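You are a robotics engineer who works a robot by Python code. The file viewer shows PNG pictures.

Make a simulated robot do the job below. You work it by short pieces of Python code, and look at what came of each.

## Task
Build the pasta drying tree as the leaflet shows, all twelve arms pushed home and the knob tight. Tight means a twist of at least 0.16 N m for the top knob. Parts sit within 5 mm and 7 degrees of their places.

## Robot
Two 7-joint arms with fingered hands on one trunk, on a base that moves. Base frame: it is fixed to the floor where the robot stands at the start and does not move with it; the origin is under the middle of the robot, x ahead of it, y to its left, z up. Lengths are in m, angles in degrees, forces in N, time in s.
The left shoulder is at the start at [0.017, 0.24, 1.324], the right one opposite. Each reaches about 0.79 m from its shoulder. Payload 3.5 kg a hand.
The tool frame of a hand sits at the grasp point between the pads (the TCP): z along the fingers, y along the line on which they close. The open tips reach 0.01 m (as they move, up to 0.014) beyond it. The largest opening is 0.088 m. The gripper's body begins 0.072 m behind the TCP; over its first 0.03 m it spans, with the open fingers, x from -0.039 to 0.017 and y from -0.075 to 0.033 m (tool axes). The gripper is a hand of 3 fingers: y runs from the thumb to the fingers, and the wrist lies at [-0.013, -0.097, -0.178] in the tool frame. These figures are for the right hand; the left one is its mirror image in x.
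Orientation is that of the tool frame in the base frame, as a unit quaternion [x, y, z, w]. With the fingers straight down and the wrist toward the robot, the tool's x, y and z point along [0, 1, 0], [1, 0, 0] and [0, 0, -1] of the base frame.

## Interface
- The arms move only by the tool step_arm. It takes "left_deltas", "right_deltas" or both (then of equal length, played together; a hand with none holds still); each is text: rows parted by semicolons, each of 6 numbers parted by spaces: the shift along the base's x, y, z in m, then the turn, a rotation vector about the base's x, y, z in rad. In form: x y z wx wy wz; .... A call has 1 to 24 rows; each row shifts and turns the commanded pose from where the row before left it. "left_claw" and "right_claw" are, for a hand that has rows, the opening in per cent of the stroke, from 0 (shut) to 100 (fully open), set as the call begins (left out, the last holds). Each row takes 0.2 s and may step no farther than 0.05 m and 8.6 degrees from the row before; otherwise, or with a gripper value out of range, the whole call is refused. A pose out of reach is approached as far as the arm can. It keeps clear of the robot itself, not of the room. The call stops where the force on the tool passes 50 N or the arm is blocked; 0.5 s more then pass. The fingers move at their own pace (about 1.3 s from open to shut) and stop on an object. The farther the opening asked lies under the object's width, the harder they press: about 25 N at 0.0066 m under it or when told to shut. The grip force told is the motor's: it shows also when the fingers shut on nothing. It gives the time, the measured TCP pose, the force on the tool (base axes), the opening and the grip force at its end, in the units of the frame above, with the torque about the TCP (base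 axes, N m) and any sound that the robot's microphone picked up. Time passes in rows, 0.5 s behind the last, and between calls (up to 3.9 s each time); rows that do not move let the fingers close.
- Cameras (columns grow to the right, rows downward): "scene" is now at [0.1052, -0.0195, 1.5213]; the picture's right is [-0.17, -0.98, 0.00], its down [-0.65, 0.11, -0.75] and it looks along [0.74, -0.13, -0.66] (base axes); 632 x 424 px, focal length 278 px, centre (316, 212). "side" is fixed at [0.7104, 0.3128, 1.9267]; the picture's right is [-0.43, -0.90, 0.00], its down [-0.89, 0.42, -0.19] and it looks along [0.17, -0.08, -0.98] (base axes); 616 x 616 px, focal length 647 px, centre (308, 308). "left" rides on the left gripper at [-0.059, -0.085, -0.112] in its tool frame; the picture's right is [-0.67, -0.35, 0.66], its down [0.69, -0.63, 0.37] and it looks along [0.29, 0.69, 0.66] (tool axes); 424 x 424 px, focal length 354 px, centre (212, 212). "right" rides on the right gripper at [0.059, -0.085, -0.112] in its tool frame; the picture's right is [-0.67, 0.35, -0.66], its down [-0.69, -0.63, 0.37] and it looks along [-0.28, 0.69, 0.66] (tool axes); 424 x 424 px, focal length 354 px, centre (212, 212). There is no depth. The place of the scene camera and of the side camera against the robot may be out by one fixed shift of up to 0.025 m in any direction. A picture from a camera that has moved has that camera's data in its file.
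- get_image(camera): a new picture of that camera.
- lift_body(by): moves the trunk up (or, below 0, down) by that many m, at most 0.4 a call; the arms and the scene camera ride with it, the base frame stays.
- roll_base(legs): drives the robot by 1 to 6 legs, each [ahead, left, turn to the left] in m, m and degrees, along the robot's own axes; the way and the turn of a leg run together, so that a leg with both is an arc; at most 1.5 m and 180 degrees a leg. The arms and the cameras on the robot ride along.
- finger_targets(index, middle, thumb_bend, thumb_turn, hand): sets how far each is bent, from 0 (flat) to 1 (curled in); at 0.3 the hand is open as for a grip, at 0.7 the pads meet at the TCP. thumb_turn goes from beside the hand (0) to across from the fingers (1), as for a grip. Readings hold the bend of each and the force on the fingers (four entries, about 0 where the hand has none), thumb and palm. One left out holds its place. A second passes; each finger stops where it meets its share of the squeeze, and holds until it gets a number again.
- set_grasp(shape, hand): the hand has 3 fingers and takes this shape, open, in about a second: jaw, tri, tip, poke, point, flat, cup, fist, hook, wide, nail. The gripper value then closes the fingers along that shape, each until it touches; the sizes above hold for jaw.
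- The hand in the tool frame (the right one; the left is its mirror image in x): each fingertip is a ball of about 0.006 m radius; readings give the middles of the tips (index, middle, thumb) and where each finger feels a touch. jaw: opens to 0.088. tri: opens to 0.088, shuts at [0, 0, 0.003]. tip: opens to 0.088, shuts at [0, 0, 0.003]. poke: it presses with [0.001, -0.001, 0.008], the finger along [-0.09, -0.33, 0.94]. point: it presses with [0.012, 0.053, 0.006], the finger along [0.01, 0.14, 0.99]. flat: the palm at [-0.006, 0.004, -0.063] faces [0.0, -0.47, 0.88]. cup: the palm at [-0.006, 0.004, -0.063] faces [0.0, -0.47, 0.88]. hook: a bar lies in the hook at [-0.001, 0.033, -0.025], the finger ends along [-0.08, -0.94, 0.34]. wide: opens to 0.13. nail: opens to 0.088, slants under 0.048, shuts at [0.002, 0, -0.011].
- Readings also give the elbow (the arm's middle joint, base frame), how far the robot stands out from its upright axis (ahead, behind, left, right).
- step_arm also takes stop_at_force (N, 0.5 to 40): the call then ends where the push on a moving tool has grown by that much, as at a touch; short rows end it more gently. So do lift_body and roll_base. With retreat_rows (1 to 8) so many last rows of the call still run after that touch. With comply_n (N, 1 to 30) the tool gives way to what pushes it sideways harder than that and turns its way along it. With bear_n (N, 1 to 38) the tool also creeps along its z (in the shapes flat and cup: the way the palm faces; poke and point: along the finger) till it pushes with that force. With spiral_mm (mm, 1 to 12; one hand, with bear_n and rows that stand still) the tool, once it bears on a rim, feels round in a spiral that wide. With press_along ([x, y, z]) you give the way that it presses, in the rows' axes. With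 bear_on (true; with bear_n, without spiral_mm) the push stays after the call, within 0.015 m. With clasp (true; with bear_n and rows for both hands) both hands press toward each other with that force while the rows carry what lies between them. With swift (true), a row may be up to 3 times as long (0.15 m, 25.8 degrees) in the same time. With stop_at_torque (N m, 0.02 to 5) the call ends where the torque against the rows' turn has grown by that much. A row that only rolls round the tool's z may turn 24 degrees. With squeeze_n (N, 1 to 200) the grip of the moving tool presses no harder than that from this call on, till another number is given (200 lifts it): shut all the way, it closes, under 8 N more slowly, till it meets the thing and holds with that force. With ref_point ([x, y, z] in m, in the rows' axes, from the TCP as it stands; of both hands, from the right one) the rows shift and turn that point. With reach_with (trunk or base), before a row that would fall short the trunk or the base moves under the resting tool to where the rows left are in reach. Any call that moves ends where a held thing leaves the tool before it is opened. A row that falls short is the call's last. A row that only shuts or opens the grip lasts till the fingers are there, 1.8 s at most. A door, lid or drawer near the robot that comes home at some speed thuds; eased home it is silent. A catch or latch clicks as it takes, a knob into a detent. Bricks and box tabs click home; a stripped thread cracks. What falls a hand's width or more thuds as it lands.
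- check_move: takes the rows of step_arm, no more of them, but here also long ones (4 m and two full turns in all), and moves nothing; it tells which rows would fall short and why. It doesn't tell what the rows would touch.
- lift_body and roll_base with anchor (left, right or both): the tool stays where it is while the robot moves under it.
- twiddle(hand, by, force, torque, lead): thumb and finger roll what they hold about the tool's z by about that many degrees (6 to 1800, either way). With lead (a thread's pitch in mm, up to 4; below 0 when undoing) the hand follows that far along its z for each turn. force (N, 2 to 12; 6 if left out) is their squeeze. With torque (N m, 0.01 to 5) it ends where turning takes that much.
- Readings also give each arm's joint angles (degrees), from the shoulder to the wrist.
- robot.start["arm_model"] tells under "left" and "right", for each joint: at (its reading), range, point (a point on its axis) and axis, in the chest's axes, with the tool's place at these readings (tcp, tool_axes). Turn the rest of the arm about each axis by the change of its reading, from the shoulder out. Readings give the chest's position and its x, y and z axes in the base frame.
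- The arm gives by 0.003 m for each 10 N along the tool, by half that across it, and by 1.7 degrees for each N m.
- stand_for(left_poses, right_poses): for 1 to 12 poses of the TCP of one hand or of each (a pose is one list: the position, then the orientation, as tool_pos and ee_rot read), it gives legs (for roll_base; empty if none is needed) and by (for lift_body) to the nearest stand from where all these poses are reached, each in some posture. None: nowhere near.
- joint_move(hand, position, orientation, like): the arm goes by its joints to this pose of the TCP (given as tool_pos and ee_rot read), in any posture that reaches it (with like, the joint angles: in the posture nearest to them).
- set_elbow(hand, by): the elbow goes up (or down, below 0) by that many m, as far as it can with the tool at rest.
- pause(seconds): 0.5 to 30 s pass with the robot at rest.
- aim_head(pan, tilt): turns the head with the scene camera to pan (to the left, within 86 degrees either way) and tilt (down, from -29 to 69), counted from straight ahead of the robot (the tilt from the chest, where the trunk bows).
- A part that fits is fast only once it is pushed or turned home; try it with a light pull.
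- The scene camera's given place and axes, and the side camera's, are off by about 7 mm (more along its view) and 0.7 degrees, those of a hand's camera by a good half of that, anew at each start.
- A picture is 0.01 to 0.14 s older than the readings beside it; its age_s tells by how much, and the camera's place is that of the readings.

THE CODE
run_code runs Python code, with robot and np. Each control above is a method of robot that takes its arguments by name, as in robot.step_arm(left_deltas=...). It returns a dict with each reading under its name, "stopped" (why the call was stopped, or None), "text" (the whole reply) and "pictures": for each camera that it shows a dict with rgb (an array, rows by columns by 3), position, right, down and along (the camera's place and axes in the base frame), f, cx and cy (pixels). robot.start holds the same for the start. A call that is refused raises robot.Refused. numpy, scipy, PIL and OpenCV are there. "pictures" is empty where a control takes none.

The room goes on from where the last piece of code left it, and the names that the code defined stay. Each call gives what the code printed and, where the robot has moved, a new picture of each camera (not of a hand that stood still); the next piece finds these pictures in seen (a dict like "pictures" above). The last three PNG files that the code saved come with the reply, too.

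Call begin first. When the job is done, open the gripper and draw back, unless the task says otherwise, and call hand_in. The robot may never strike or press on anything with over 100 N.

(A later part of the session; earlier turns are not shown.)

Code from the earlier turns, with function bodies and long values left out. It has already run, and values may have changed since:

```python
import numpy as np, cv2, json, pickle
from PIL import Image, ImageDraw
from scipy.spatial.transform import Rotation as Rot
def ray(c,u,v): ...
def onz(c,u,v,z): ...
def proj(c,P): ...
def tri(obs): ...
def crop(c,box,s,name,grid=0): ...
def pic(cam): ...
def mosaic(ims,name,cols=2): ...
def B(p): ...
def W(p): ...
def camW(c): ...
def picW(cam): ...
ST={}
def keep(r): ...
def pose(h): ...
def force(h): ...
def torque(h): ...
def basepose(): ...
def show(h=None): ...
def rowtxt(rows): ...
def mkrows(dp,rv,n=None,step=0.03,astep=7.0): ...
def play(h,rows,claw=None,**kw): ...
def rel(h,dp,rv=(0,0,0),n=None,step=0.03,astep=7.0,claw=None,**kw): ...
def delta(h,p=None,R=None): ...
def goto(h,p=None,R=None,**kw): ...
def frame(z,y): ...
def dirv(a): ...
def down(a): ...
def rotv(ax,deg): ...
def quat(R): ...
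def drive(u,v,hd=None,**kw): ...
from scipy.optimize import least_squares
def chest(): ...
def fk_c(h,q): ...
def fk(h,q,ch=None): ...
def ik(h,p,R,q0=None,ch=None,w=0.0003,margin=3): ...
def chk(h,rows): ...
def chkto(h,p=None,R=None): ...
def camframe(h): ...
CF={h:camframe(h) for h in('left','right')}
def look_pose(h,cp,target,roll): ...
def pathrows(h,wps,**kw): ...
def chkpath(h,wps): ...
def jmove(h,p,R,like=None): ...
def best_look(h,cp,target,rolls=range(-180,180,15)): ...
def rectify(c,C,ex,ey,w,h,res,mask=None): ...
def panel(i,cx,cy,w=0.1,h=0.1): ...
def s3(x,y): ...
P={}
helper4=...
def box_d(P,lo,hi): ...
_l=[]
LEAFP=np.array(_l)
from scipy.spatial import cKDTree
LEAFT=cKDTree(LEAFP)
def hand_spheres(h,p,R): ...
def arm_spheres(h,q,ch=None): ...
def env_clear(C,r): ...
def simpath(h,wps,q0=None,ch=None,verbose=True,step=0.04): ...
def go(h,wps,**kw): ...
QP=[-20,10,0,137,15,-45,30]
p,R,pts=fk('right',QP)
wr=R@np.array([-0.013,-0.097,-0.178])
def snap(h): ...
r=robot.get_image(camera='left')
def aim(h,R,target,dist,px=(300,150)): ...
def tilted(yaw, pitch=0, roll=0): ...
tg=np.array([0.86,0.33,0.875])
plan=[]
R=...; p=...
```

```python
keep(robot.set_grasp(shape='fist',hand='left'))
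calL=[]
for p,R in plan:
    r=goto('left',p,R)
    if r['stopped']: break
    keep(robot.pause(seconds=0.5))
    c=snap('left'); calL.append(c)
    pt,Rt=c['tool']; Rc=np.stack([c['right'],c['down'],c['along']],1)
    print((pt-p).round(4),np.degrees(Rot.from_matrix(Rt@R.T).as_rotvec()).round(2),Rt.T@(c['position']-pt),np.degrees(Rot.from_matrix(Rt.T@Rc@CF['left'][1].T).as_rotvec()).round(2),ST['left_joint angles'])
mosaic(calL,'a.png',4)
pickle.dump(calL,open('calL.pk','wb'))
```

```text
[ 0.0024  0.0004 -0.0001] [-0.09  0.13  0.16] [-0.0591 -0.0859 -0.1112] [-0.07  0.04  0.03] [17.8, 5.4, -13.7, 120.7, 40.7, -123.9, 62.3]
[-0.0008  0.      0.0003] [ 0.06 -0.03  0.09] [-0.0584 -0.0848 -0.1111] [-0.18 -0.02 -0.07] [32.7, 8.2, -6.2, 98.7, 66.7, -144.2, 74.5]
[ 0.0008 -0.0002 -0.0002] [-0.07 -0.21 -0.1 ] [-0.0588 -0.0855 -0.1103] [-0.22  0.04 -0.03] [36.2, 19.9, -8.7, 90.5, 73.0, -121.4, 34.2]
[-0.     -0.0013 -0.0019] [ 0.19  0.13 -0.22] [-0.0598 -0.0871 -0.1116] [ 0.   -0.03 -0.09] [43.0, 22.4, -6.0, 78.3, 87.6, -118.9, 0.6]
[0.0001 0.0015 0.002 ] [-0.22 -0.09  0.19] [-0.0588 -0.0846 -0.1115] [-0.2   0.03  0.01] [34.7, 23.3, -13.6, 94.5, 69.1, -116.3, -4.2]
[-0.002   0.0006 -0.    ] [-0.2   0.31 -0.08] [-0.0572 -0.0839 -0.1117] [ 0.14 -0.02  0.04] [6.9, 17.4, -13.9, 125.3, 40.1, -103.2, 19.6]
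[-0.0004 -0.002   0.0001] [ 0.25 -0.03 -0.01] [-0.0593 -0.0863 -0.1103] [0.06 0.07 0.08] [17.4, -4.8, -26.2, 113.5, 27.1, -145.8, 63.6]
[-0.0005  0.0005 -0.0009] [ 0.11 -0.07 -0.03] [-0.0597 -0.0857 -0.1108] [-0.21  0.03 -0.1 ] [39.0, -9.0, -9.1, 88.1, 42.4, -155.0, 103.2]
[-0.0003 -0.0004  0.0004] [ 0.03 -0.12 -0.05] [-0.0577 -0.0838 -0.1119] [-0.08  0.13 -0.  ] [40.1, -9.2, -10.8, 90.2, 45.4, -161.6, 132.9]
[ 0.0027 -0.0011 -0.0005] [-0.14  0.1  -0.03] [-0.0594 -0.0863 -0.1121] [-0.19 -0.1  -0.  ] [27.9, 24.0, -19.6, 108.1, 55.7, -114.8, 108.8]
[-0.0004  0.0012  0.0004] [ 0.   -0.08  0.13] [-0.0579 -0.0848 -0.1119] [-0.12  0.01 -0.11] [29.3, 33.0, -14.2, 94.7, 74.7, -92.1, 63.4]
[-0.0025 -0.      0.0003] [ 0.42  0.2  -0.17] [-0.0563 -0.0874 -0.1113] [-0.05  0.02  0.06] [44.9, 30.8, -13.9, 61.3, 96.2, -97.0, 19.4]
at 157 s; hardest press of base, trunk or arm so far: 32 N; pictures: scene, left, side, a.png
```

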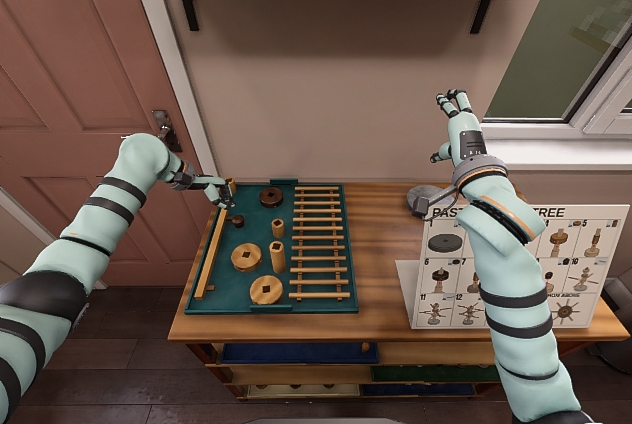

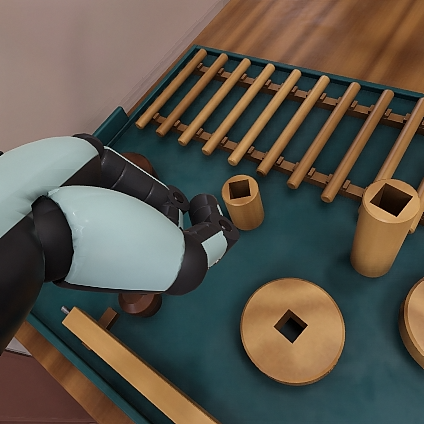

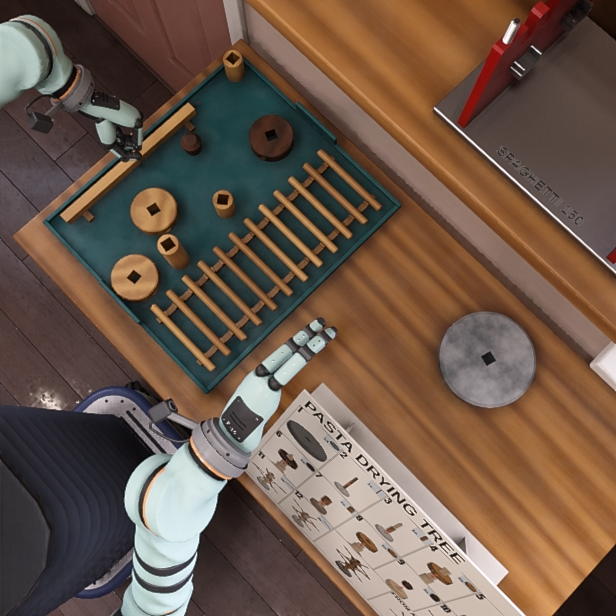

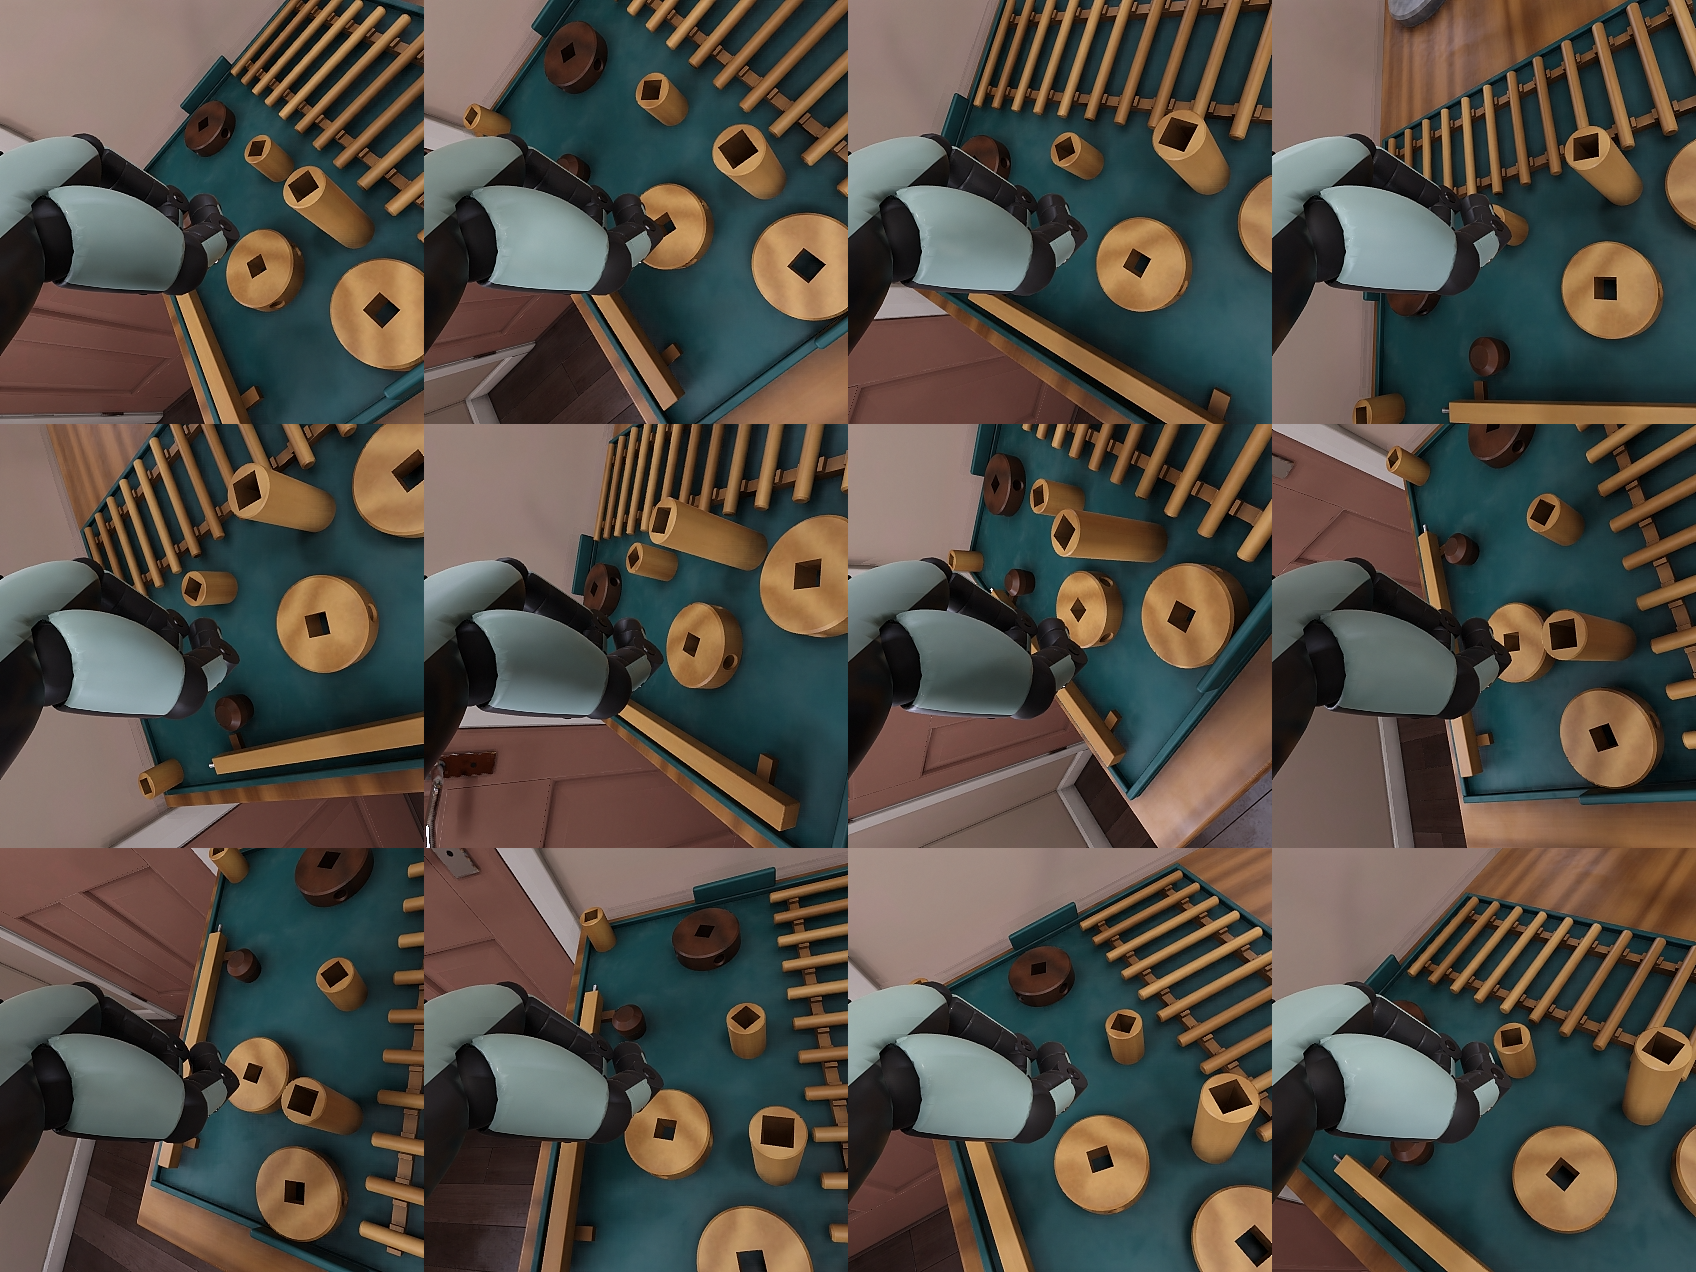

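```python
helper5 = r'''
from scipy.ndimage import map_coordinates, gaussian_filter
def chan(c,k=0): return c['rgb'][...,k].astype(np.float32)
def samp(im,uv): 
    uv=np.asarray(uv); return map_coordinates(im,[uv[...,1]-0.5,uv[...,0]-0.5],order=1,mode='nearest')
def edge_along(im,p,n,rng,pol=0):
    ts=np.arange(-rng-1,rng+1.01,0.25); t_=np.array([-n[1],n[0]])
    prof=sum(samp(im,p+ts[:,None]*n+k*t_) for k in(-0.7,0,0.7))/3
    g=prof[4:]-prof[:-4]; tt=ts[2:-2]
    g=np.abs(g) if pol==0 else g*pol
    i=np.argmax(g); 
    if g[i]<=0: return 0,0
    lo=i;hi=i
    while lo>0 and g[lo-1]>0.5*g[i]: lo-=1
    while hi<len(g)-1 and g[hi+1]>0.5*g[i]: hi+=1
    w=g[lo:hi+1]-0.5*g[i]+1e-6
    return float((tt[lo:hi+1]*w).sum()/w.sum()),float(g[i])
def fit_line(P):
    m=P.mean(0); d=np.linalg.svd(P-m)[2][0]; return m,d
def refine_quad(im,Q,rng=2.0,pol=1):
    Q=np.array(Q,float); cen=Q.mean(0); Ls=[]; res=[]
    for i in range(4):
        a,b=Q[i],Q[(i+1)%4]; d=(b-a)/np.linalg.norm(b-a); n=np.array([-d[1],d[0]])
        if n@(a-cen)<0: n=-n
        P=[]
        for t in np.linspace(0.18,0.82,9):
            p=a+(b-a)*t; o,g=edge_along(im,p,n,rng,pol); P.append(p+n*o)
        P=np.array(P); m,dd=fit_line(P); Ls.append((m,dd)); res.append(np.abs((P-m)@np.array([-dd[1],dd[0]])).max())
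    out=[]
    for i in range(4):
        (m1,d1),(m2,d2)=Ls[i-1],Ls[i]; t=np.linalg.solve(np.stack([d1,-d2],1),m2-m1); out.append(m1+d1*t[0])
    return np.array(out),max(res)
def find_square(c,uv,rad,frac=0.55,k=0):
    im=chan(c,k); H,Wd=im.shape; u,v=uv
    x0,x1,y0,y1=int(max(0,u-rad)),int(min(Wd,u+rad)),int(max(0,v-rad)),int(min(H,v+rad))
    if x1-x0<10 or y1-y0<10: return None
    sub=im[y0:y1,x0:x1]; th=np.percentile(sub,80)*frac
    n,lab,st,ce=cv2.connectedComponentsWithStats((sub<th).astype(np.uint8),connectivity=4); best=None
    for i in range(1,n):
        x,y,w,h,a=st[i]
        if a<25 or x==0 or y==0 or x+w>=sub.shape[1] or y+h>=sub.shape[0]: continue
        d=np.hypot(ce[i][0]+x0-u,ce[i][1]+y0-v)
        if best is None or d<best[0]: best=(d,i)
    if best is None: return None
    cnt=cv2.findContours((lab==best[1]).astype(np.uint8),cv2.RETR_EXTERNAL,cv2.CHAIN_APPROX_NONE)[0][0]; hull=cv2.convexHull(cnt)
    for e in np.linspace(0.02,0.15,14):
        ap=cv2.approxPolyDP(hull,e*cv2.arcLength(hull,True),True)
        if len(ap)==4: break
    if len(ap)!=4: return None
    Q=ap[:,0,:]+[x0+0.5,y0+0.5]
    try:
        Q,r=refine_quad(im,Q,2.5); Q,r=refine_quad(im,Q,1.5)
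    except Exception: return None
    return Q,r
def sq_pts(x,y,z,yaw,s):
    return np.array([[x,y,z]+dirv(yaw+45+90*k)*s/np.sqrt(2) for k in range(4)])
def match4(A,Bq):
    best=None
    for fl in (1,-1):
        for k in range(4):
            C=np.roll(Bq[::fl],k,0); e=((A-A.mean(0)-C+C.mean(0))**2).sum()
            if best is None or e<best[0]: best=(e,C)
    return best[1]
def adj(c,x):
    Rc=np.stack([c['right'],c['down'],c['along']],1); d=dict(c)
    d['position']=c['position']+Rc@x[:3]; Rn=Rc@Rot.from_rotvec(x[3:6]).as_matrix()
    d['right'],d['down'],d['along']=Rn[:,0],Rn[:,1],Rn[:,2]; return d
'''
open('helper5.py','w').write(helper5); exec(helper5)
names=['hubA','hubB','long','sleeveB','dark','sleeveA']
obs=[]; sq0={}
for nm in names:
    ys=[]
    for i,c in enumerate(calL):
        uv=proj(c,P[nm]); dep=(P[nm]-c['position'])@c['along']
        if not(8<uv[0]<416 and 8<uv[1]<416): continue
        if uv[0]<245 and 125+max(0,uv[0]-100)*0.42<uv[1]<310: continue
        f=find_square(c,uv,354*0.027/dep)
        if f is None or f[1]>0.7: continue
        Q=f[0]; X=np.array([onz(c,*q,P[nm][2]) for q in Q]); sides=np.linalg.norm(X-np.roll(X,1,0),axis=1)
        if sides.min()<0.012 or sides.max()>0.021: continue
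        d=X[1]-X[0]; yaw=np.degrees(np.arctan2(d[1],d[0]))%90
        obs.append((nm,i,Q)); ys.append(yaw); print(nm,i,X.mean(0),sides.round(4),round(yaw,1),round(f[1],2))
    if ys: sq0[nm]=np.r_[P[nm],np.degrees(np.angle(np.exp(4j*np.radians(ys)).mean()))/4,0.0165]
```

```text
hubA 0 [0.9316 0.3495 0.8746] [0.0173 0.0173 0.0172 0.0173] 79.7 0.1
hubA 2 [0.9349 0.3444 0.8746] [0.0172 0.0172 0.0172 0.0173] 79.8 0.07
hubA 3 [0.9382 0.3452 0.8746] [0.0174 0.0175 0.0176 0.017 ] 80.9 0.17
hubA 4 [0.9362 0.3475 0.8746] [0.0172 0.0171 0.0171 0.0171] 80.2 0.22
hubA 5 [0.9346 0.3584 0.8746] [0.0169 0.017  0.0169 0.0168] 79.7 0.12
hubA 8 [0.9308 0.3399 0.8746] [0.0172 0.0173 0.0175 0.0173] 80.4 0.13
hubA 9 [0.9359 0.3418 0.8746] [0.0172 0.0173 0.0175 0.0175] 80.5 0.18
hubA 10 [0.9398 0.342  0.8746] [0.0173 0.0173 0.0173 0.0173] 79.9 0.15
hubA 11 [0.9419 0.3407 0.8746] [0.0173 0.0172 0.0171 0.0173] 79.3 0.11
hubB 0 [0.87   0.443  0.8697] [0.0176 0.0177 0.0176 0.0176] 8.5 0.09
hubB 1 [0.8716 0.4385 0.8697] [0.0175 0.0175 0.0175 0.0176] 8.9 0.09
hubB 5 [0.8728 0.448  0.8697] [0.0174 0.0173 0.0174 0.0175] 8.9 0.25
hubB 6 [0.8644 0.4465 0.8697] [0.0173 0.0173 0.0173 0.0173] 8.9 0.06
hubB 7 [0.8662 0.4361 0.8697] [0.0174 0.0175 0.0175 0.0175] 9.3 0.14
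hubB 8 [0.8697 0.4363 0.8697] [0.0175 0.0177 0.0178 0.0173] 9.6 0.26
long 0 [0.8467 0.3771 0.9464] [0.017  0.0171 0.017  0.017 ] 80.7 0.1
long 1 [0.849  0.3701 0.9464] [0.0171 0.0171 0.017  0.017 ] 80.5 0.12
long 2 [0.8514 0.3705 0.9464] [0.0171 0.0171 0.017  0.017 ] 80.8 0.16
long 3 [0.8552 0.3705 0.9464] [0.017  0.017  0.0173 0.0172] 82.0 0.18
long 4 [0.8541 0.3739 0.9464] [0.017  0.0169 0.017  0.0169] 80.9 0.14
long 5 [0.8538 0.3894 0.9464] [0.0167 0.0164 0.0165 0.0163] 80.1 0.19
long 6 [0.8382 0.3859 0.9464] [0.0164 0.0165 0.0163 0.0165] 80.6 0.1
long 7 [0.8401 0.3673 0.9464] [0.0169 0.0169 0.0171 0.017 ] 80.8 0.23
long 8 [0.8438 0.3655 0.9464] [0.0171 0.0172 0.0173 0.0173] 81.5 0.19
long 9 [0.8506 0.3679 0.9464] [0.0172 0.017  0.0172 0.0174] 81.0 0.22
long 10 [0.856  0.3677 0.9464] [0.0171 0.0172 0.017  0.017 ] 80.8 0.12
sleeveB 1 [0.8613 0.2556 0.8963] [0.0176 0.0169 0.0173 0.0179] 38.4 0.49
sleeveB 2 [0.8622 0.2562 0.8963] [0.0173 0.0174 0.0173 0.0174] 38.9 0.15
sleeveB 7 [0.8548 0.2535 0.8963] [0.0172 0.0174 0.0174 0.0174] 39.1 0.1
sleeveB 8 [0.858  0.2513 0.8963] [0.0175 0.0174 0.0176 0.0174] 39.1 0.1
sleeveB 9 [0.8631 0.253  0.8963] [0.0175 0.0176 0.0175 0.0175] 38.8 0.1
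sleeveB 10 [0.867  0.2537 0.8963] [0.0174 0.0174 0.0174 0.0174] 38.8 0.17
sleeveB 11 [0.8693 0.2531 0.8963] [0.0174 0.0173 0.0171 0.0173] 38.3 0.21
dark 9 [0.8989 0.1157 0.8742] [0.0176 0.0171 0.0174 0.0181] 66.6 0.22
dark 10 [0.9025 0.1175 0.8742] [0.0176 0.0175 0.0177 0.0174] 67.2 0.22
sleeveA 1 [1.0282 0.0835 0.9   ] [0.017  0.0172 0.0171 0.0171] 7.6 0.12
sleeveA 9 [1.0317 0.079  0.9   ] [0.0169 0.0171 0.0173 0.0173] 7.3 0.11
at 157 s; hardest press of base, trunk or arm so far: 32 N; pictures: none, as the robot has not moved
```

```python
NOM={'left':(np.array([-0.059,-0.085,-0.112]),CF['left'][1]),'right':(np.array([0.059,-0.085,-0.112]),CF['right'][1])}
def cam_from(p,R,h,c,M=None):
    M=M or NOM[h]; d=dict(c); Rc=R@M[1]; d['position']=p+R@M[0]; d['right'],d['down'],d['along']=Rc[:,0],Rc[:,1],Rc[:,2]; return d
def bundle(cams,obs,sq0,free=True,sp=0.0007,sr=0.002,ffree=False):
    nms=list(sq0); n=len(cams)
    O=[(nms.index(nm),i,match4(proj(cams[i],sq_pts(*sq0[nm])),Q)) for nm,i,Q in obs]
    x0=np.r_[np.zeros(7),np.concatenate([sq0[k] for k in nms]),np.zeros(6*n if free else 0)]
    def f(x):
        cs=[adj(adj(c,x[7+5*len(nms)+6*i:][:6]) if free else c,x[:6]) for i,c in enumerate(cams)]
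        for c in cs: c['f']=c['f']*(1+x[6])
        r=[((proj(cs[i],sq_pts(*x[7+5*k:12+5*k]))-Q)/0.25).ravel() for k,i,Q in O]
        r.append(x[:3]/0.005); r.append(x[3:6]/0.008); r.append([x[6]/(0.02 if ffree else 1e-5)])
        if free: r.append((x[7+5*len(nms):].reshape(-1,6)/[sp,sp,sp,sr,sr,sr]).ravel())
        return np.concatenate(r)
    s=least_squares(f,x0,x_scale='jac',loss='soft_l1',f_scale=2.0); x=s.x
    cov=np.linalg.inv(s.jac.T@s.jac); sd=np.sqrt(np.diag(cov))
    print('mount',x[:3],np.degrees(x[3:6]),'f',x[6],'sd',sd[:3],np.degrees(sd[3:6]),'rms px',0.25*np.sqrt(np.mean(f(x)[:8*len(O)]**2)))
    if free: v=x[7+5*len(nms):].reshape(-1,6); print(' per view rms',v[:,:3].std(0),np.degrees(v[:,3:].std(0)))
    return x,{k:x[7+5*i:12+5*i] for i,k in enumerate(nms)}
for lab,cams in [('given',calL),('tool',[cam_from(*c['tool'],'left',c) for c in calL]),('cmd',[cam_from(*pl,'left',c) for c,pl in zip(calL,plan)])]:
    print(lab); bundle(cams,obs,sq0,False); x,sq=bundle(cams,obs,sq0,True)
    for k in sq: print('  ',k,sq[k])
x,sq=bundle(calL,obs,sq0,True,ffree=True)
```

```text
given
mount [ 0.0027  0.0033 -0.0002] [ 0.0386 -0.0001  0.8573] f 8.957287092483145e-08 sd [0.0003 0.0003 0.0003] [0.0554 0.072  0.0591] rms px 0.6925768408716436
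mount [ 0.0019  0.0021 -0.0005] [-0.1581  0.0985  0.4001] f -1.841196634214605e-09 sd [0.0007 0.0006 0.0018] [0.1156 0.1018 0.1556] rms px 0.10936229185899929
 per view rms [0.0005 0.0003 0.0002] [0.0442 0.0436 0.039 ]
   hubA [  0.9394   0.3396   0.8537 -10.3137   0.0185]
   hubB [0.873  0.4416 0.8537 8.596  0.0185]
   long [ 0.8484  0.3666  0.9273 -9.3508  0.0185]
   sleeveB [ 0.8612  0.2464  0.8777 38.3808  0.0185]
   dark [  0.8982   0.1017   0.8543 -23.5471   0.0186]
   sleeveA [1.0397 0.0589 0.8793 6.6938 0.0183]
tool
mount [ 0.0034  0.0009 -0.0019] [-0.4329 -0.3551 -0.2389] f -1.7667752231103202e-08 sd [0.0004 0.0003 0.0003] [0.0561 0.0784 0.0625] rms px 0.7477354557416481
mount [ 0.0021  0.0021 -0.0009] [-0.1578 -0.0237  0.2784] f -5.581317107110465e-09 sd [0.0007 0.0006 0.0019] [0.116  0.1013 0.1556] rms px 0.10936881322663851
 per view rms [0.0003 0.0003 0.0006] [0.0392 0.0454 0.0394]
   hubA [  0.9385   0.3398   0.8554 -10.2062   0.0185]
   hubB [0.8721 0.4414 0.855  8.7079 0.0185]
   long [ 0.8477  0.3664  0.9286 -9.2541  0.0185]
   sleeveB [ 0.8606  0.2465  0.8791 38.4831  0.0184]
   dark [  0.8977   0.1022   0.8558 -23.4576   0.0185]
   sleeveA [1.0378 0.0622 0.8824 6.777  0.0181]
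cmd
mount [ 0.0004  0.0034 -0.0014] [0.2852 0.4164 0.7767] f -2.8982178468776665e-08 sd [0.0004 0.0003 0.0003] [0.0629 0.093  0.0696] rms px 1.168098542945819
mount [ 0.0019  0.0015 -0.0029] [-0.1875 -0.0516  0.1761] f 1.498602443534405e-08 sd [0.0007 0.0007 0.0019] [0.1193 0.1066 0.16  ] rms px 0.1168850784304506
 per view rms [0.0006 0.0007 0.0006] [0.0825 0.0711 0.0942]
   hubA [  0.9388   0.3392   0.8544 -10.0977   0.0186]
   hubB [0.8715 0.4416 0.8539 8.8123 0.0187]
   long [ 0.847   0.366   0.9285 -9.1479  0.0187]
   sleeveB [ 0.8603  0.245   0.8786 38.5968  0.0186]
   dark [  0.898    0.1003   0.8557 -23.378    0.0187]
   sleeveA [1.04   0.058  0.8811 6.874  0.0184]
mount [ 0.0019  0.0021 -0.0004] [-0.1576  0.0971  0.4003] f -0.00044535782784218105 sd [0.0007 0.0006 0.002 ] [0.1157 0.103  0.1556] rms px 0.10934269129667051
 per view rms [0.0005 0.0003 0.0002] [0.0442 0.0435 0.039 ]
at 157 s; hardest press of base, trunk or arm so far: 32 N; pictures: none, as the robot has not moved
```

```python
helper6 = r'''
def Rcam(c): return np.stack([c['right'],c['down'],c['along']],1)
def avgpose(c):
    h=c['h']; p1,R1=c['tool']; U,_,Vt=np.linalg.svd(Rcam(c)); R2=(U@Vt)@NOM[h][1].T; p2=c['position']-R2@NOM[h][0]
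    return (p1+p2)/2, Rot.from_rotvec(Rot.from_matrix(R2@R1.T).as_rotvec()/2).as_matrix()@R1
MX={'left':np.zeros(6),'right':np.zeros(6)}
def cal(c):
    h=c['h']; p,R=avgpose(c); d=adj(cam_from(p,R,h,c),MX[h]); d['tp']=p; d['tR']=R; return d
def look(h,wait=0.5):
    if wait: keep(robot.pause(seconds=wait))
    return cal(snap(h))
def toolcam(c):
    # the same picture with the tool frame as world
    return adj(cam_from(np.zeros(3),np.eye(3),c['h'],c),MX[c['h']])
def circ(c0,r,a0=0,a1=360,n=48,ax=(0,0,1),e1=None):
    ax=np.asarray(ax,float); ax=ax/np.linalg.norm(ax)
    if e1 is None: e1=np.array([1.,0,0]) if abs(ax[0])<0.9 else np.array([0,1.,0])
    e1=e1-ax*(e1@ax); e1=e1/np.linalg.norm(e1); e2=np.cross(ax,e1); t=np.radians(np.linspace(a0,a1,n,endpoint=(a1-a0<360)))
    return np.asarray(c0)+r*(np.cos(t)[:,None]*e1+np.sin(t)[:,None]*e2), -np.sin(t)[:,None]*e1+np.cos(t)[:,None]*e2
def seg(a,b,n=10,m=0.12):
    a=np.asarray(a,float);b=np.asarray(b,float); t=np.linspace(m,1-m,n)[:,None]; d=(b-a)/np.linalg.norm(b-a)
    return a+(b-a)*t, np.tile(d,(n,1))
def sqr(c0,yaw,s,n=7,R=None):
    Q=sq_pts(0,0,0,yaw,s)
    if R is not None: Q=Q@R.T
    Q=Q+c0; return cat([seg(Q[i],Q[(i+1)%4],n,0.16) for i in range(4)])
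def cyl(c,a,b,r,n=12,m=0.1):
    a=np.asarray(a,float);b=np.asarray(b,float); d=(b-a)/np.linalg.norm(b-a); w=c['position']-a; w=w-d*(w@d); D=np.linalg.norm(w); w/=D; s=np.cross(d,w); k=r/D; o=np.sqrt(1-k*k)
    return cat([seg(a+r*(w*k+s*o),b+r*(w*k+s*o),n,m),seg(b+r*(w*k-s*o),a+r*(w*k-s*o),n,m)])
def facing(c,c0,r,half=75,n=20,ax=(0,0,1),away=False):
    w=c['position']-np.asarray(c0); 
    return circ(c0,r,-half,half,n,ax,-w if away else w)
def cat(L): return np.vstack([l[0] for l in L]),np.vstack([l[1] for l in L])
def handmask(c,uv):
    m=c.get('mask')
    if m is None: return np.zeros(len(uv),bool)
    H,Wd=m.shape; return m[np.clip(uv[:,1].astype(int),0,H-1),np.clip(uv[:,0].astype(int),0,Wd-1)]>0
def polymask(polys,shape=(424,424)):
    m=np.zeros(shape,np.uint8)
    for p in polys: cv2.fillPoly(m,[np.array(p,np.int32)],1)
    return m
FISTL=polymask([[(0,145),(85,128),(190,182),(220,188),(246,235),(212,275),(190,300),(50,295),(0,365)]])
def edges(c,P,T,rng,minc=6):
    uv=proj(c,P); t=proj(c,P+T*1e-4)-uv; t/=np.linalg.norm(t,axis=1)[:,None]+1e-12; n=np.stack([-t[:,1],t[:,0]],1)
    H,Wd=c['rgb'].shape[:2]; ok=(uv[:,0]>3)&(uv[:,0]<Wd-3)&(uv[:,1]>3)&(uv[:,1]<H-3)&~handmask(c,uv)&((P-c['position'])@c['along']>0.02)
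    ts=np.arange(-rng-1,rng+1.01,0.25); pts=uv[:,None,:]+ts[None,:,None]*n[:,None,:]
    g=0
    for ch in range(3):
        im=chan(c,ch); prof=sum(samp(im,pts+k*t[:,None,:]) for k in(-0.8,0,0.8))/3; g=g+(prof[:,4:]-prof[:,:-4])**2
    g=np.sqrt(g); tt=ts[2:-2]; gw=g*np.exp(-0.5*(tt/(1.2*rng))**2); off=np.zeros(len(P)); st=np.zeros(len(P))
    for j in np.where(ok)[0]:
        i=np.argmax(gw[j]); G=g[j]; lo=hi=i
        while lo>0 and G[lo-1]>0.6*G[i]: lo-=1
        while hi<len(G)-1 and G[hi+1]>0.6*G[i]: hi+=1
        w=G[lo:hi+1]-0.6*G[i]+1e-6; off[j]=(tt[lo:hi+1]*w).sum()/w.sum(); st[j]=G[i]
    ok&=st>minc
    return uv+n*off[:,None],n,ok
def fitm(cams,model,x0,sig,rngs=(6,4,2.5,1.5),minc=6,name=None,verbose=True,zoom=None,fs=0.5):
    x0=np.array(x0,float); x=x0.copy(); sig=np.array(sig,float)
    for rng in rngs:
        E=[edges(c,*model(x,c),rng,minc) for c in cams]
        def f(y):
            xx=x0+y*sig
            return np.concatenate([((proj(c,model(xx,c)[0])-e)*n).sum(1)[ok] for c,(e,n,ok) in zip(cams,E)]+[y*0.5])
        s=least_squares(f,(x-x0)/sig,loss='cauchy',f_scale=max(fs,rng*0.3),max_nfev=30); x=x0+s.x*sig
    r=f(s.x)[:-len(x)]
    if verbose:
        try: sd=np.sqrt(np.diag(np.linalg.inv(s.jac.T@s.jac)))*sig*0.5
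        except Exception: sd=None
        print('fit',x,'sd',sd,'n',len(r),'med|r| %.2f'%(np.median(np.abs(r)) if len(r) else -1),'inl %.2f'%(np.mean(np.abs(r)<0.8) if len(r) else 0))
    if name: mosaic([overlay(c,model(x,c)[0],zoom=zoom) for c in cams[:6]],name,min(3,len(cams)))
    return x
def overlay(c,P,size=520,zoom=None,col=(0,255,0),extra=None):
    uv=proj(c,P); H,Wd=c['rgb'].shape[:2]; ok=(uv[:,0]>0)&(uv[:,0]<Wd)&(uv[:,1]>0)&(uv[:,1]<H)
    if ok.sum()<2: box=(0,0,H,H)
    else:
        lo=uv[ok].min(0);hi=uv[ok].max(0); m=(lo+hi)/2; s=zoom or max(max(hi-lo)*1.25,40); box=(int(m[0]-s/2),int(m[1]-s/2),int(m[0]-s/2)+int(s),int(m[1]-s/2)+int(s))
    k=size/(box[2]-box[0]); im=Image.fromarray(c['rgb']).crop(box).resize((size,size),Image.BICUBIC); d=ImageDraw.Draw(im)
    for PP,cc in [(uv,col)]+([(proj(c,extra),(255,0,255))] if extra is not None else []):
        for u,v in PP:
            X,Y=(u-box[0])*k,(v-box[1])*k; d.rectangle([X-0.8,Y-0.8,X+0.8,Y+0.8],fill=cc)
    d.text((2,2),str(box),fill=(255,255,0))
    return im
'''
open('helper6.py','w').write(helper6); exec(helper6)
cams=[cal(c) for c in calL]
x,sq=bundle(cams,obs,sq0,True,sp=0.0005,sr=0.001); MX['left']=x[:6].copy()
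CL=[dict(adj(adj(c,x[7+5*len(sq)+6*i:][:6]),x[:6]),mask=FISTL) for i,c in enumerate(cams)]
for k in sq: print(k,sq[k])
def hub_top(x,c): return cat([circ(x[:3],x[3]),sqr(x[:3],x[4],x[5])])
for nm,r0 in [('hubA',0.04),('hubB',0.04),('long',0.0165),('sleeveB',0.0165)]:
    xx=fitm(CL,hub_top,np.r_[sq[nm][:3],r0,sq[nm][3:]],[.002,.002,.002,.004,3,.001],name={'hubA':'a.png','long':'b.png'}.get(nm))
```

```text
mount [ 0.0021  0.0021 -0.0006] [-0.1542  0.0365  0.3407] f -5.0964230809654514e-09 sd [0.0005 0.0005 0.0013] [0.088  0.0754 0.1212] rms px 0.11007665999565933
 per view rms [0.0003 0.0003 0.0003] [0.0146 0.0173 0.0147]
hubA [  0.9389   0.3397   0.8544 -10.2627   0.0185]
hubB [0.8725 0.4415 0.8542 8.649  0.0185]
long [ 0.8481  0.3665  0.9278 -9.3051  0.0185]
sleeveB [ 0.8609  0.2465  0.8783 38.43    0.0185]
dark [  0.898    0.1022   0.8551 -23.5105   0.0185]
sleeveA [1.0388 0.0604 0.8806 6.7293 0.0182]
fit [ 0.939   0.3398  0.8529  0.0397 -9.9193  0.0184] sd [0.     0.0001 0.0001 0.     0.7399 0.0001] n 804 med|r| 0.30 inl 0.84
fit [0.8725 0.4415 0.8525 0.0398 8.7048 0.0186] sd [0.     0.     0.0001 0.     0.5295 0.0001] n 580 med|r| 0.18 inl 0.83
fit [ 0.8481  0.3665  0.9271  0.0169 -9.1181  0.0186] sd [0.     0.     0.0001 0.     0.4745 0.0001] n 912 med|r| 0.30 inl 0.92
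fit [ 0.8609  0.2466  0.8778  0.0168 38.5251  0.0185] sd [0.     0.0001 0.0001 0.     0.7226 0.0001] n 826 med|r| 0.27 inl 0.99
at 157 s; hardest press of base, trunk or arm so far: 32 N; pictures: a.png, b.png
```

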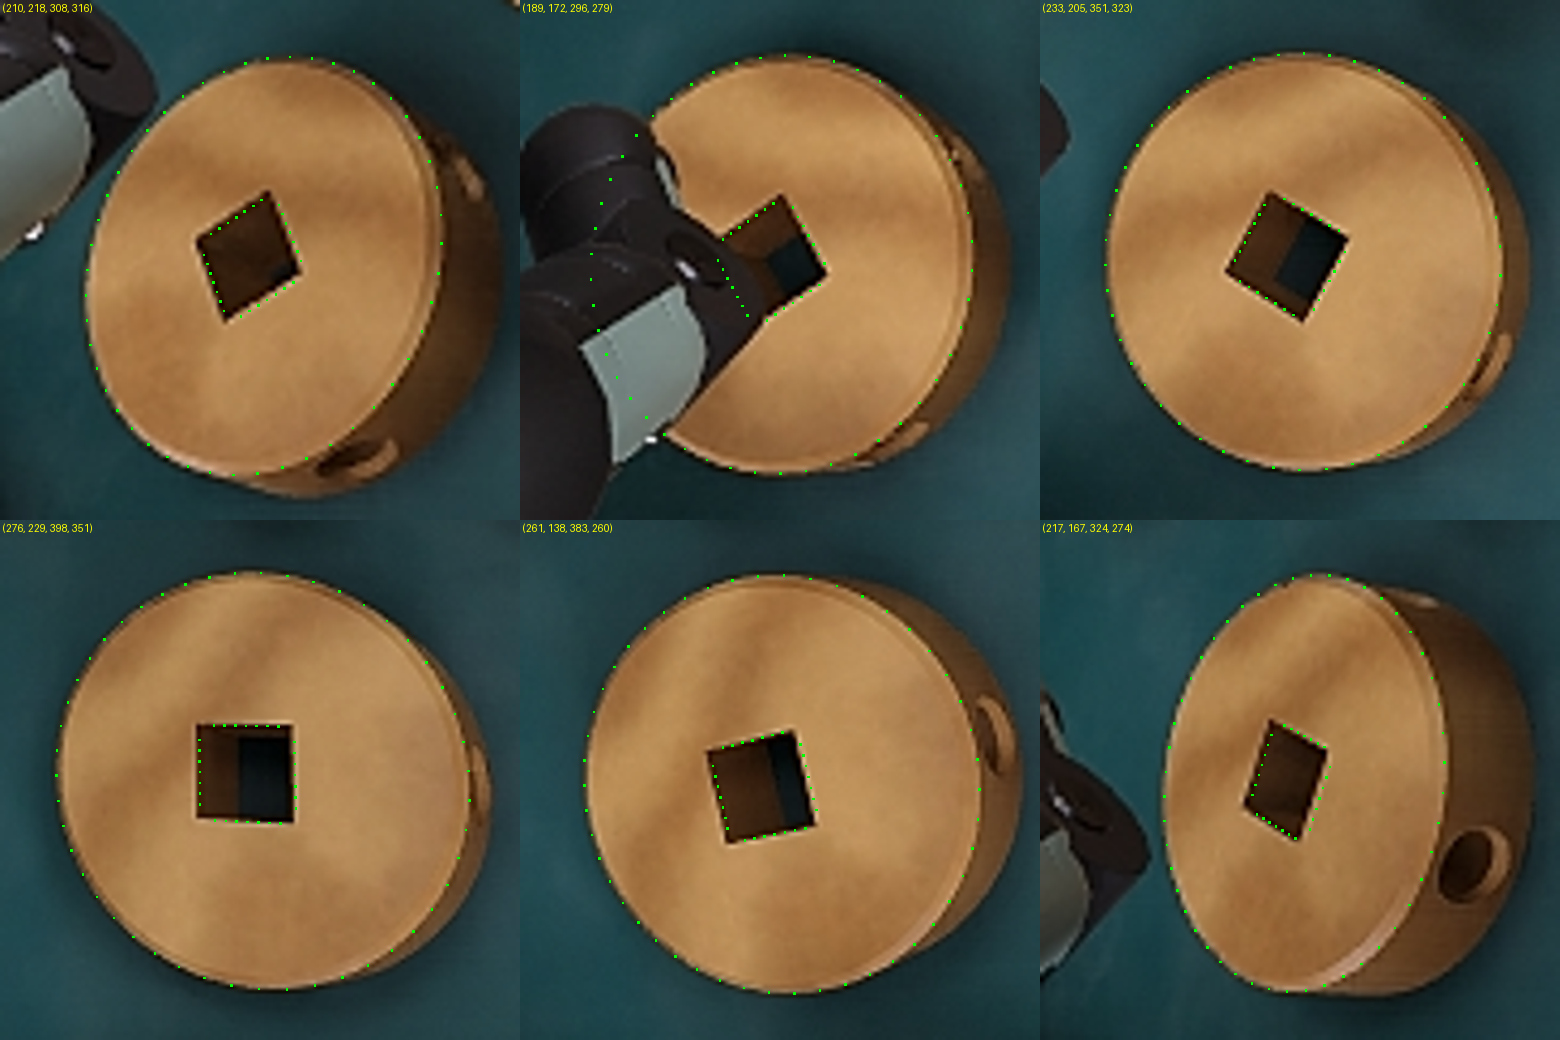

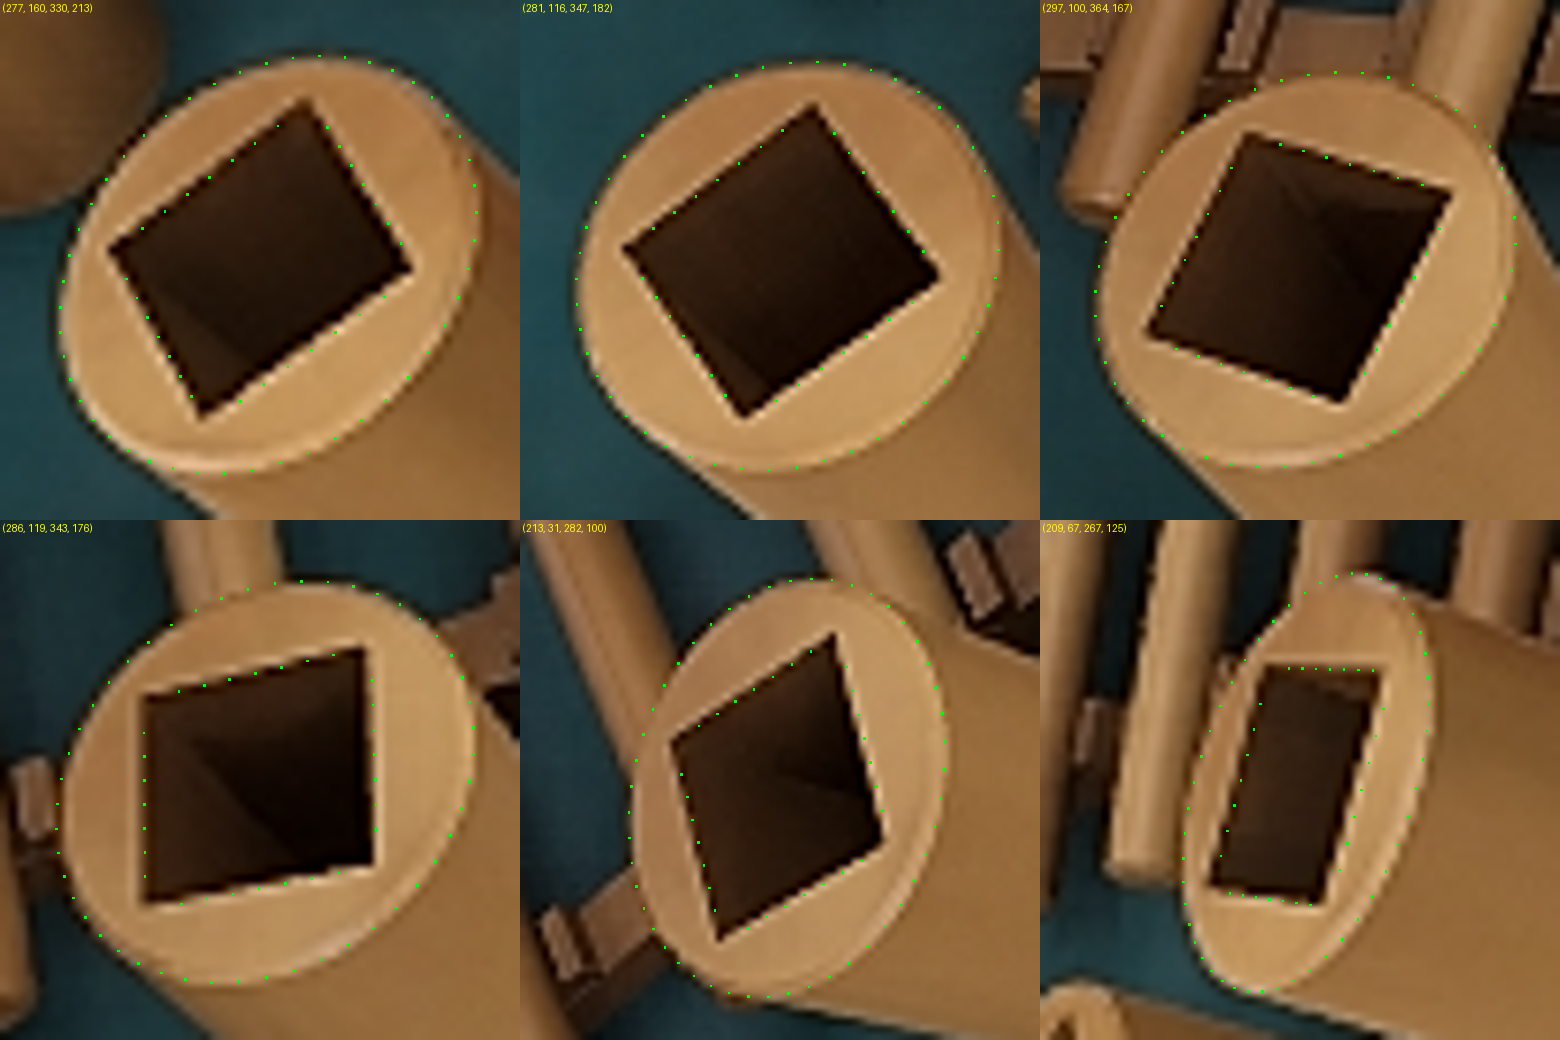

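```python
def bot(nm,r):
    return lambda x,c: facing(c,np.r_[sq[nm][:2],x[0]],r,60)
for nm,r0,z0 in [('hubA',0.04,0.829),('long',0.017,0.827),('sleeveB',0.017,0.827)]:
    fitm([CL[i] for i in (0,1,5,6,9,10)],bot(nm,r0),[z0],[.004])
# hub side hole
def hole(cen,az,r,R=0.04,n=20):
    t=np.linspace(0,2*np.pi,n+1)[:-1]; e=dirv(az); s=dirv(az+90)
    f=lambda t: np.asarray(cen)+np.outer(np.sqrt(R*R-(r*np.cos(t))**2),e)+np.outer(r*np.cos(t),s)+np.outer(r*np.sin(t),[0,0,1])
    Pp=f(t); T=f(t+1e-3)-Pp; return Pp,T/np.linalg.norm(T,axis=1)[:,None]
xx=fitm([CL[5],CL[0],CL[6]],lambda x,c: hole(np.r_[sq['hubA'][:2],x[0]],x[1],x[2]),[0.840,79.7,0.0075],[.003,2,.002],name='a.png')
# post
X1=tri([(CL[3],178,404),(CL[4],215,338),(CL[8],210,85),(CL[9],161,143)]); print(X1)
X2=tri([(CL[5],376,378),(CL[1],259,392),(CL[6],279,322),(CL[8],181,305)]); print(X2)
mosaic([crop(CL[4],(120,260,280,420),3.3,None,20),crop(CL[11],(30,260,190,420),3.3,None,20),crop(CL[8],(150,30,310,190),3.3,None,20),crop(CL[5],(264,264,424,424),3.3,None,20),crop(CL[1],(160,264,320,424),3.3,None,20),crop(CL[8],(100,220,260,380),3.3,None,20)],'b.png',3)
```

```text
fit [0.8311] sd [0.0001] n 120 med|r| 0.27 inl 0.78
fit [0.8297] sd [0.0001] n 120 med|r| 0.13 inl 0.95
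fit [0.8299] sd [0.0001] n 117 med|r| 0.07 inl 0.93
fit [ 0.844  80.0556  0.0062] sd [0.0002 0.2427 0.0001] n 60 med|r| 0.35 inl 0.72
(array([1.029 , 0.1789, 0.8703]), [array([-0.6,  3.8]), array([-4. ,  2.2]), array([-0.6,  3. ]), array([4.9, 1.1])])
(array([1.0346, 0.4518, 0.8225]), [array([-1.4,  3.3]), array([-4.6, -7.1]), array([-0.1,  0.5]), array([0.9, 6.1])])
at 157 s; hardest press of base, trunk or arm so far: 32 N; pictures: a.png, b.png
```

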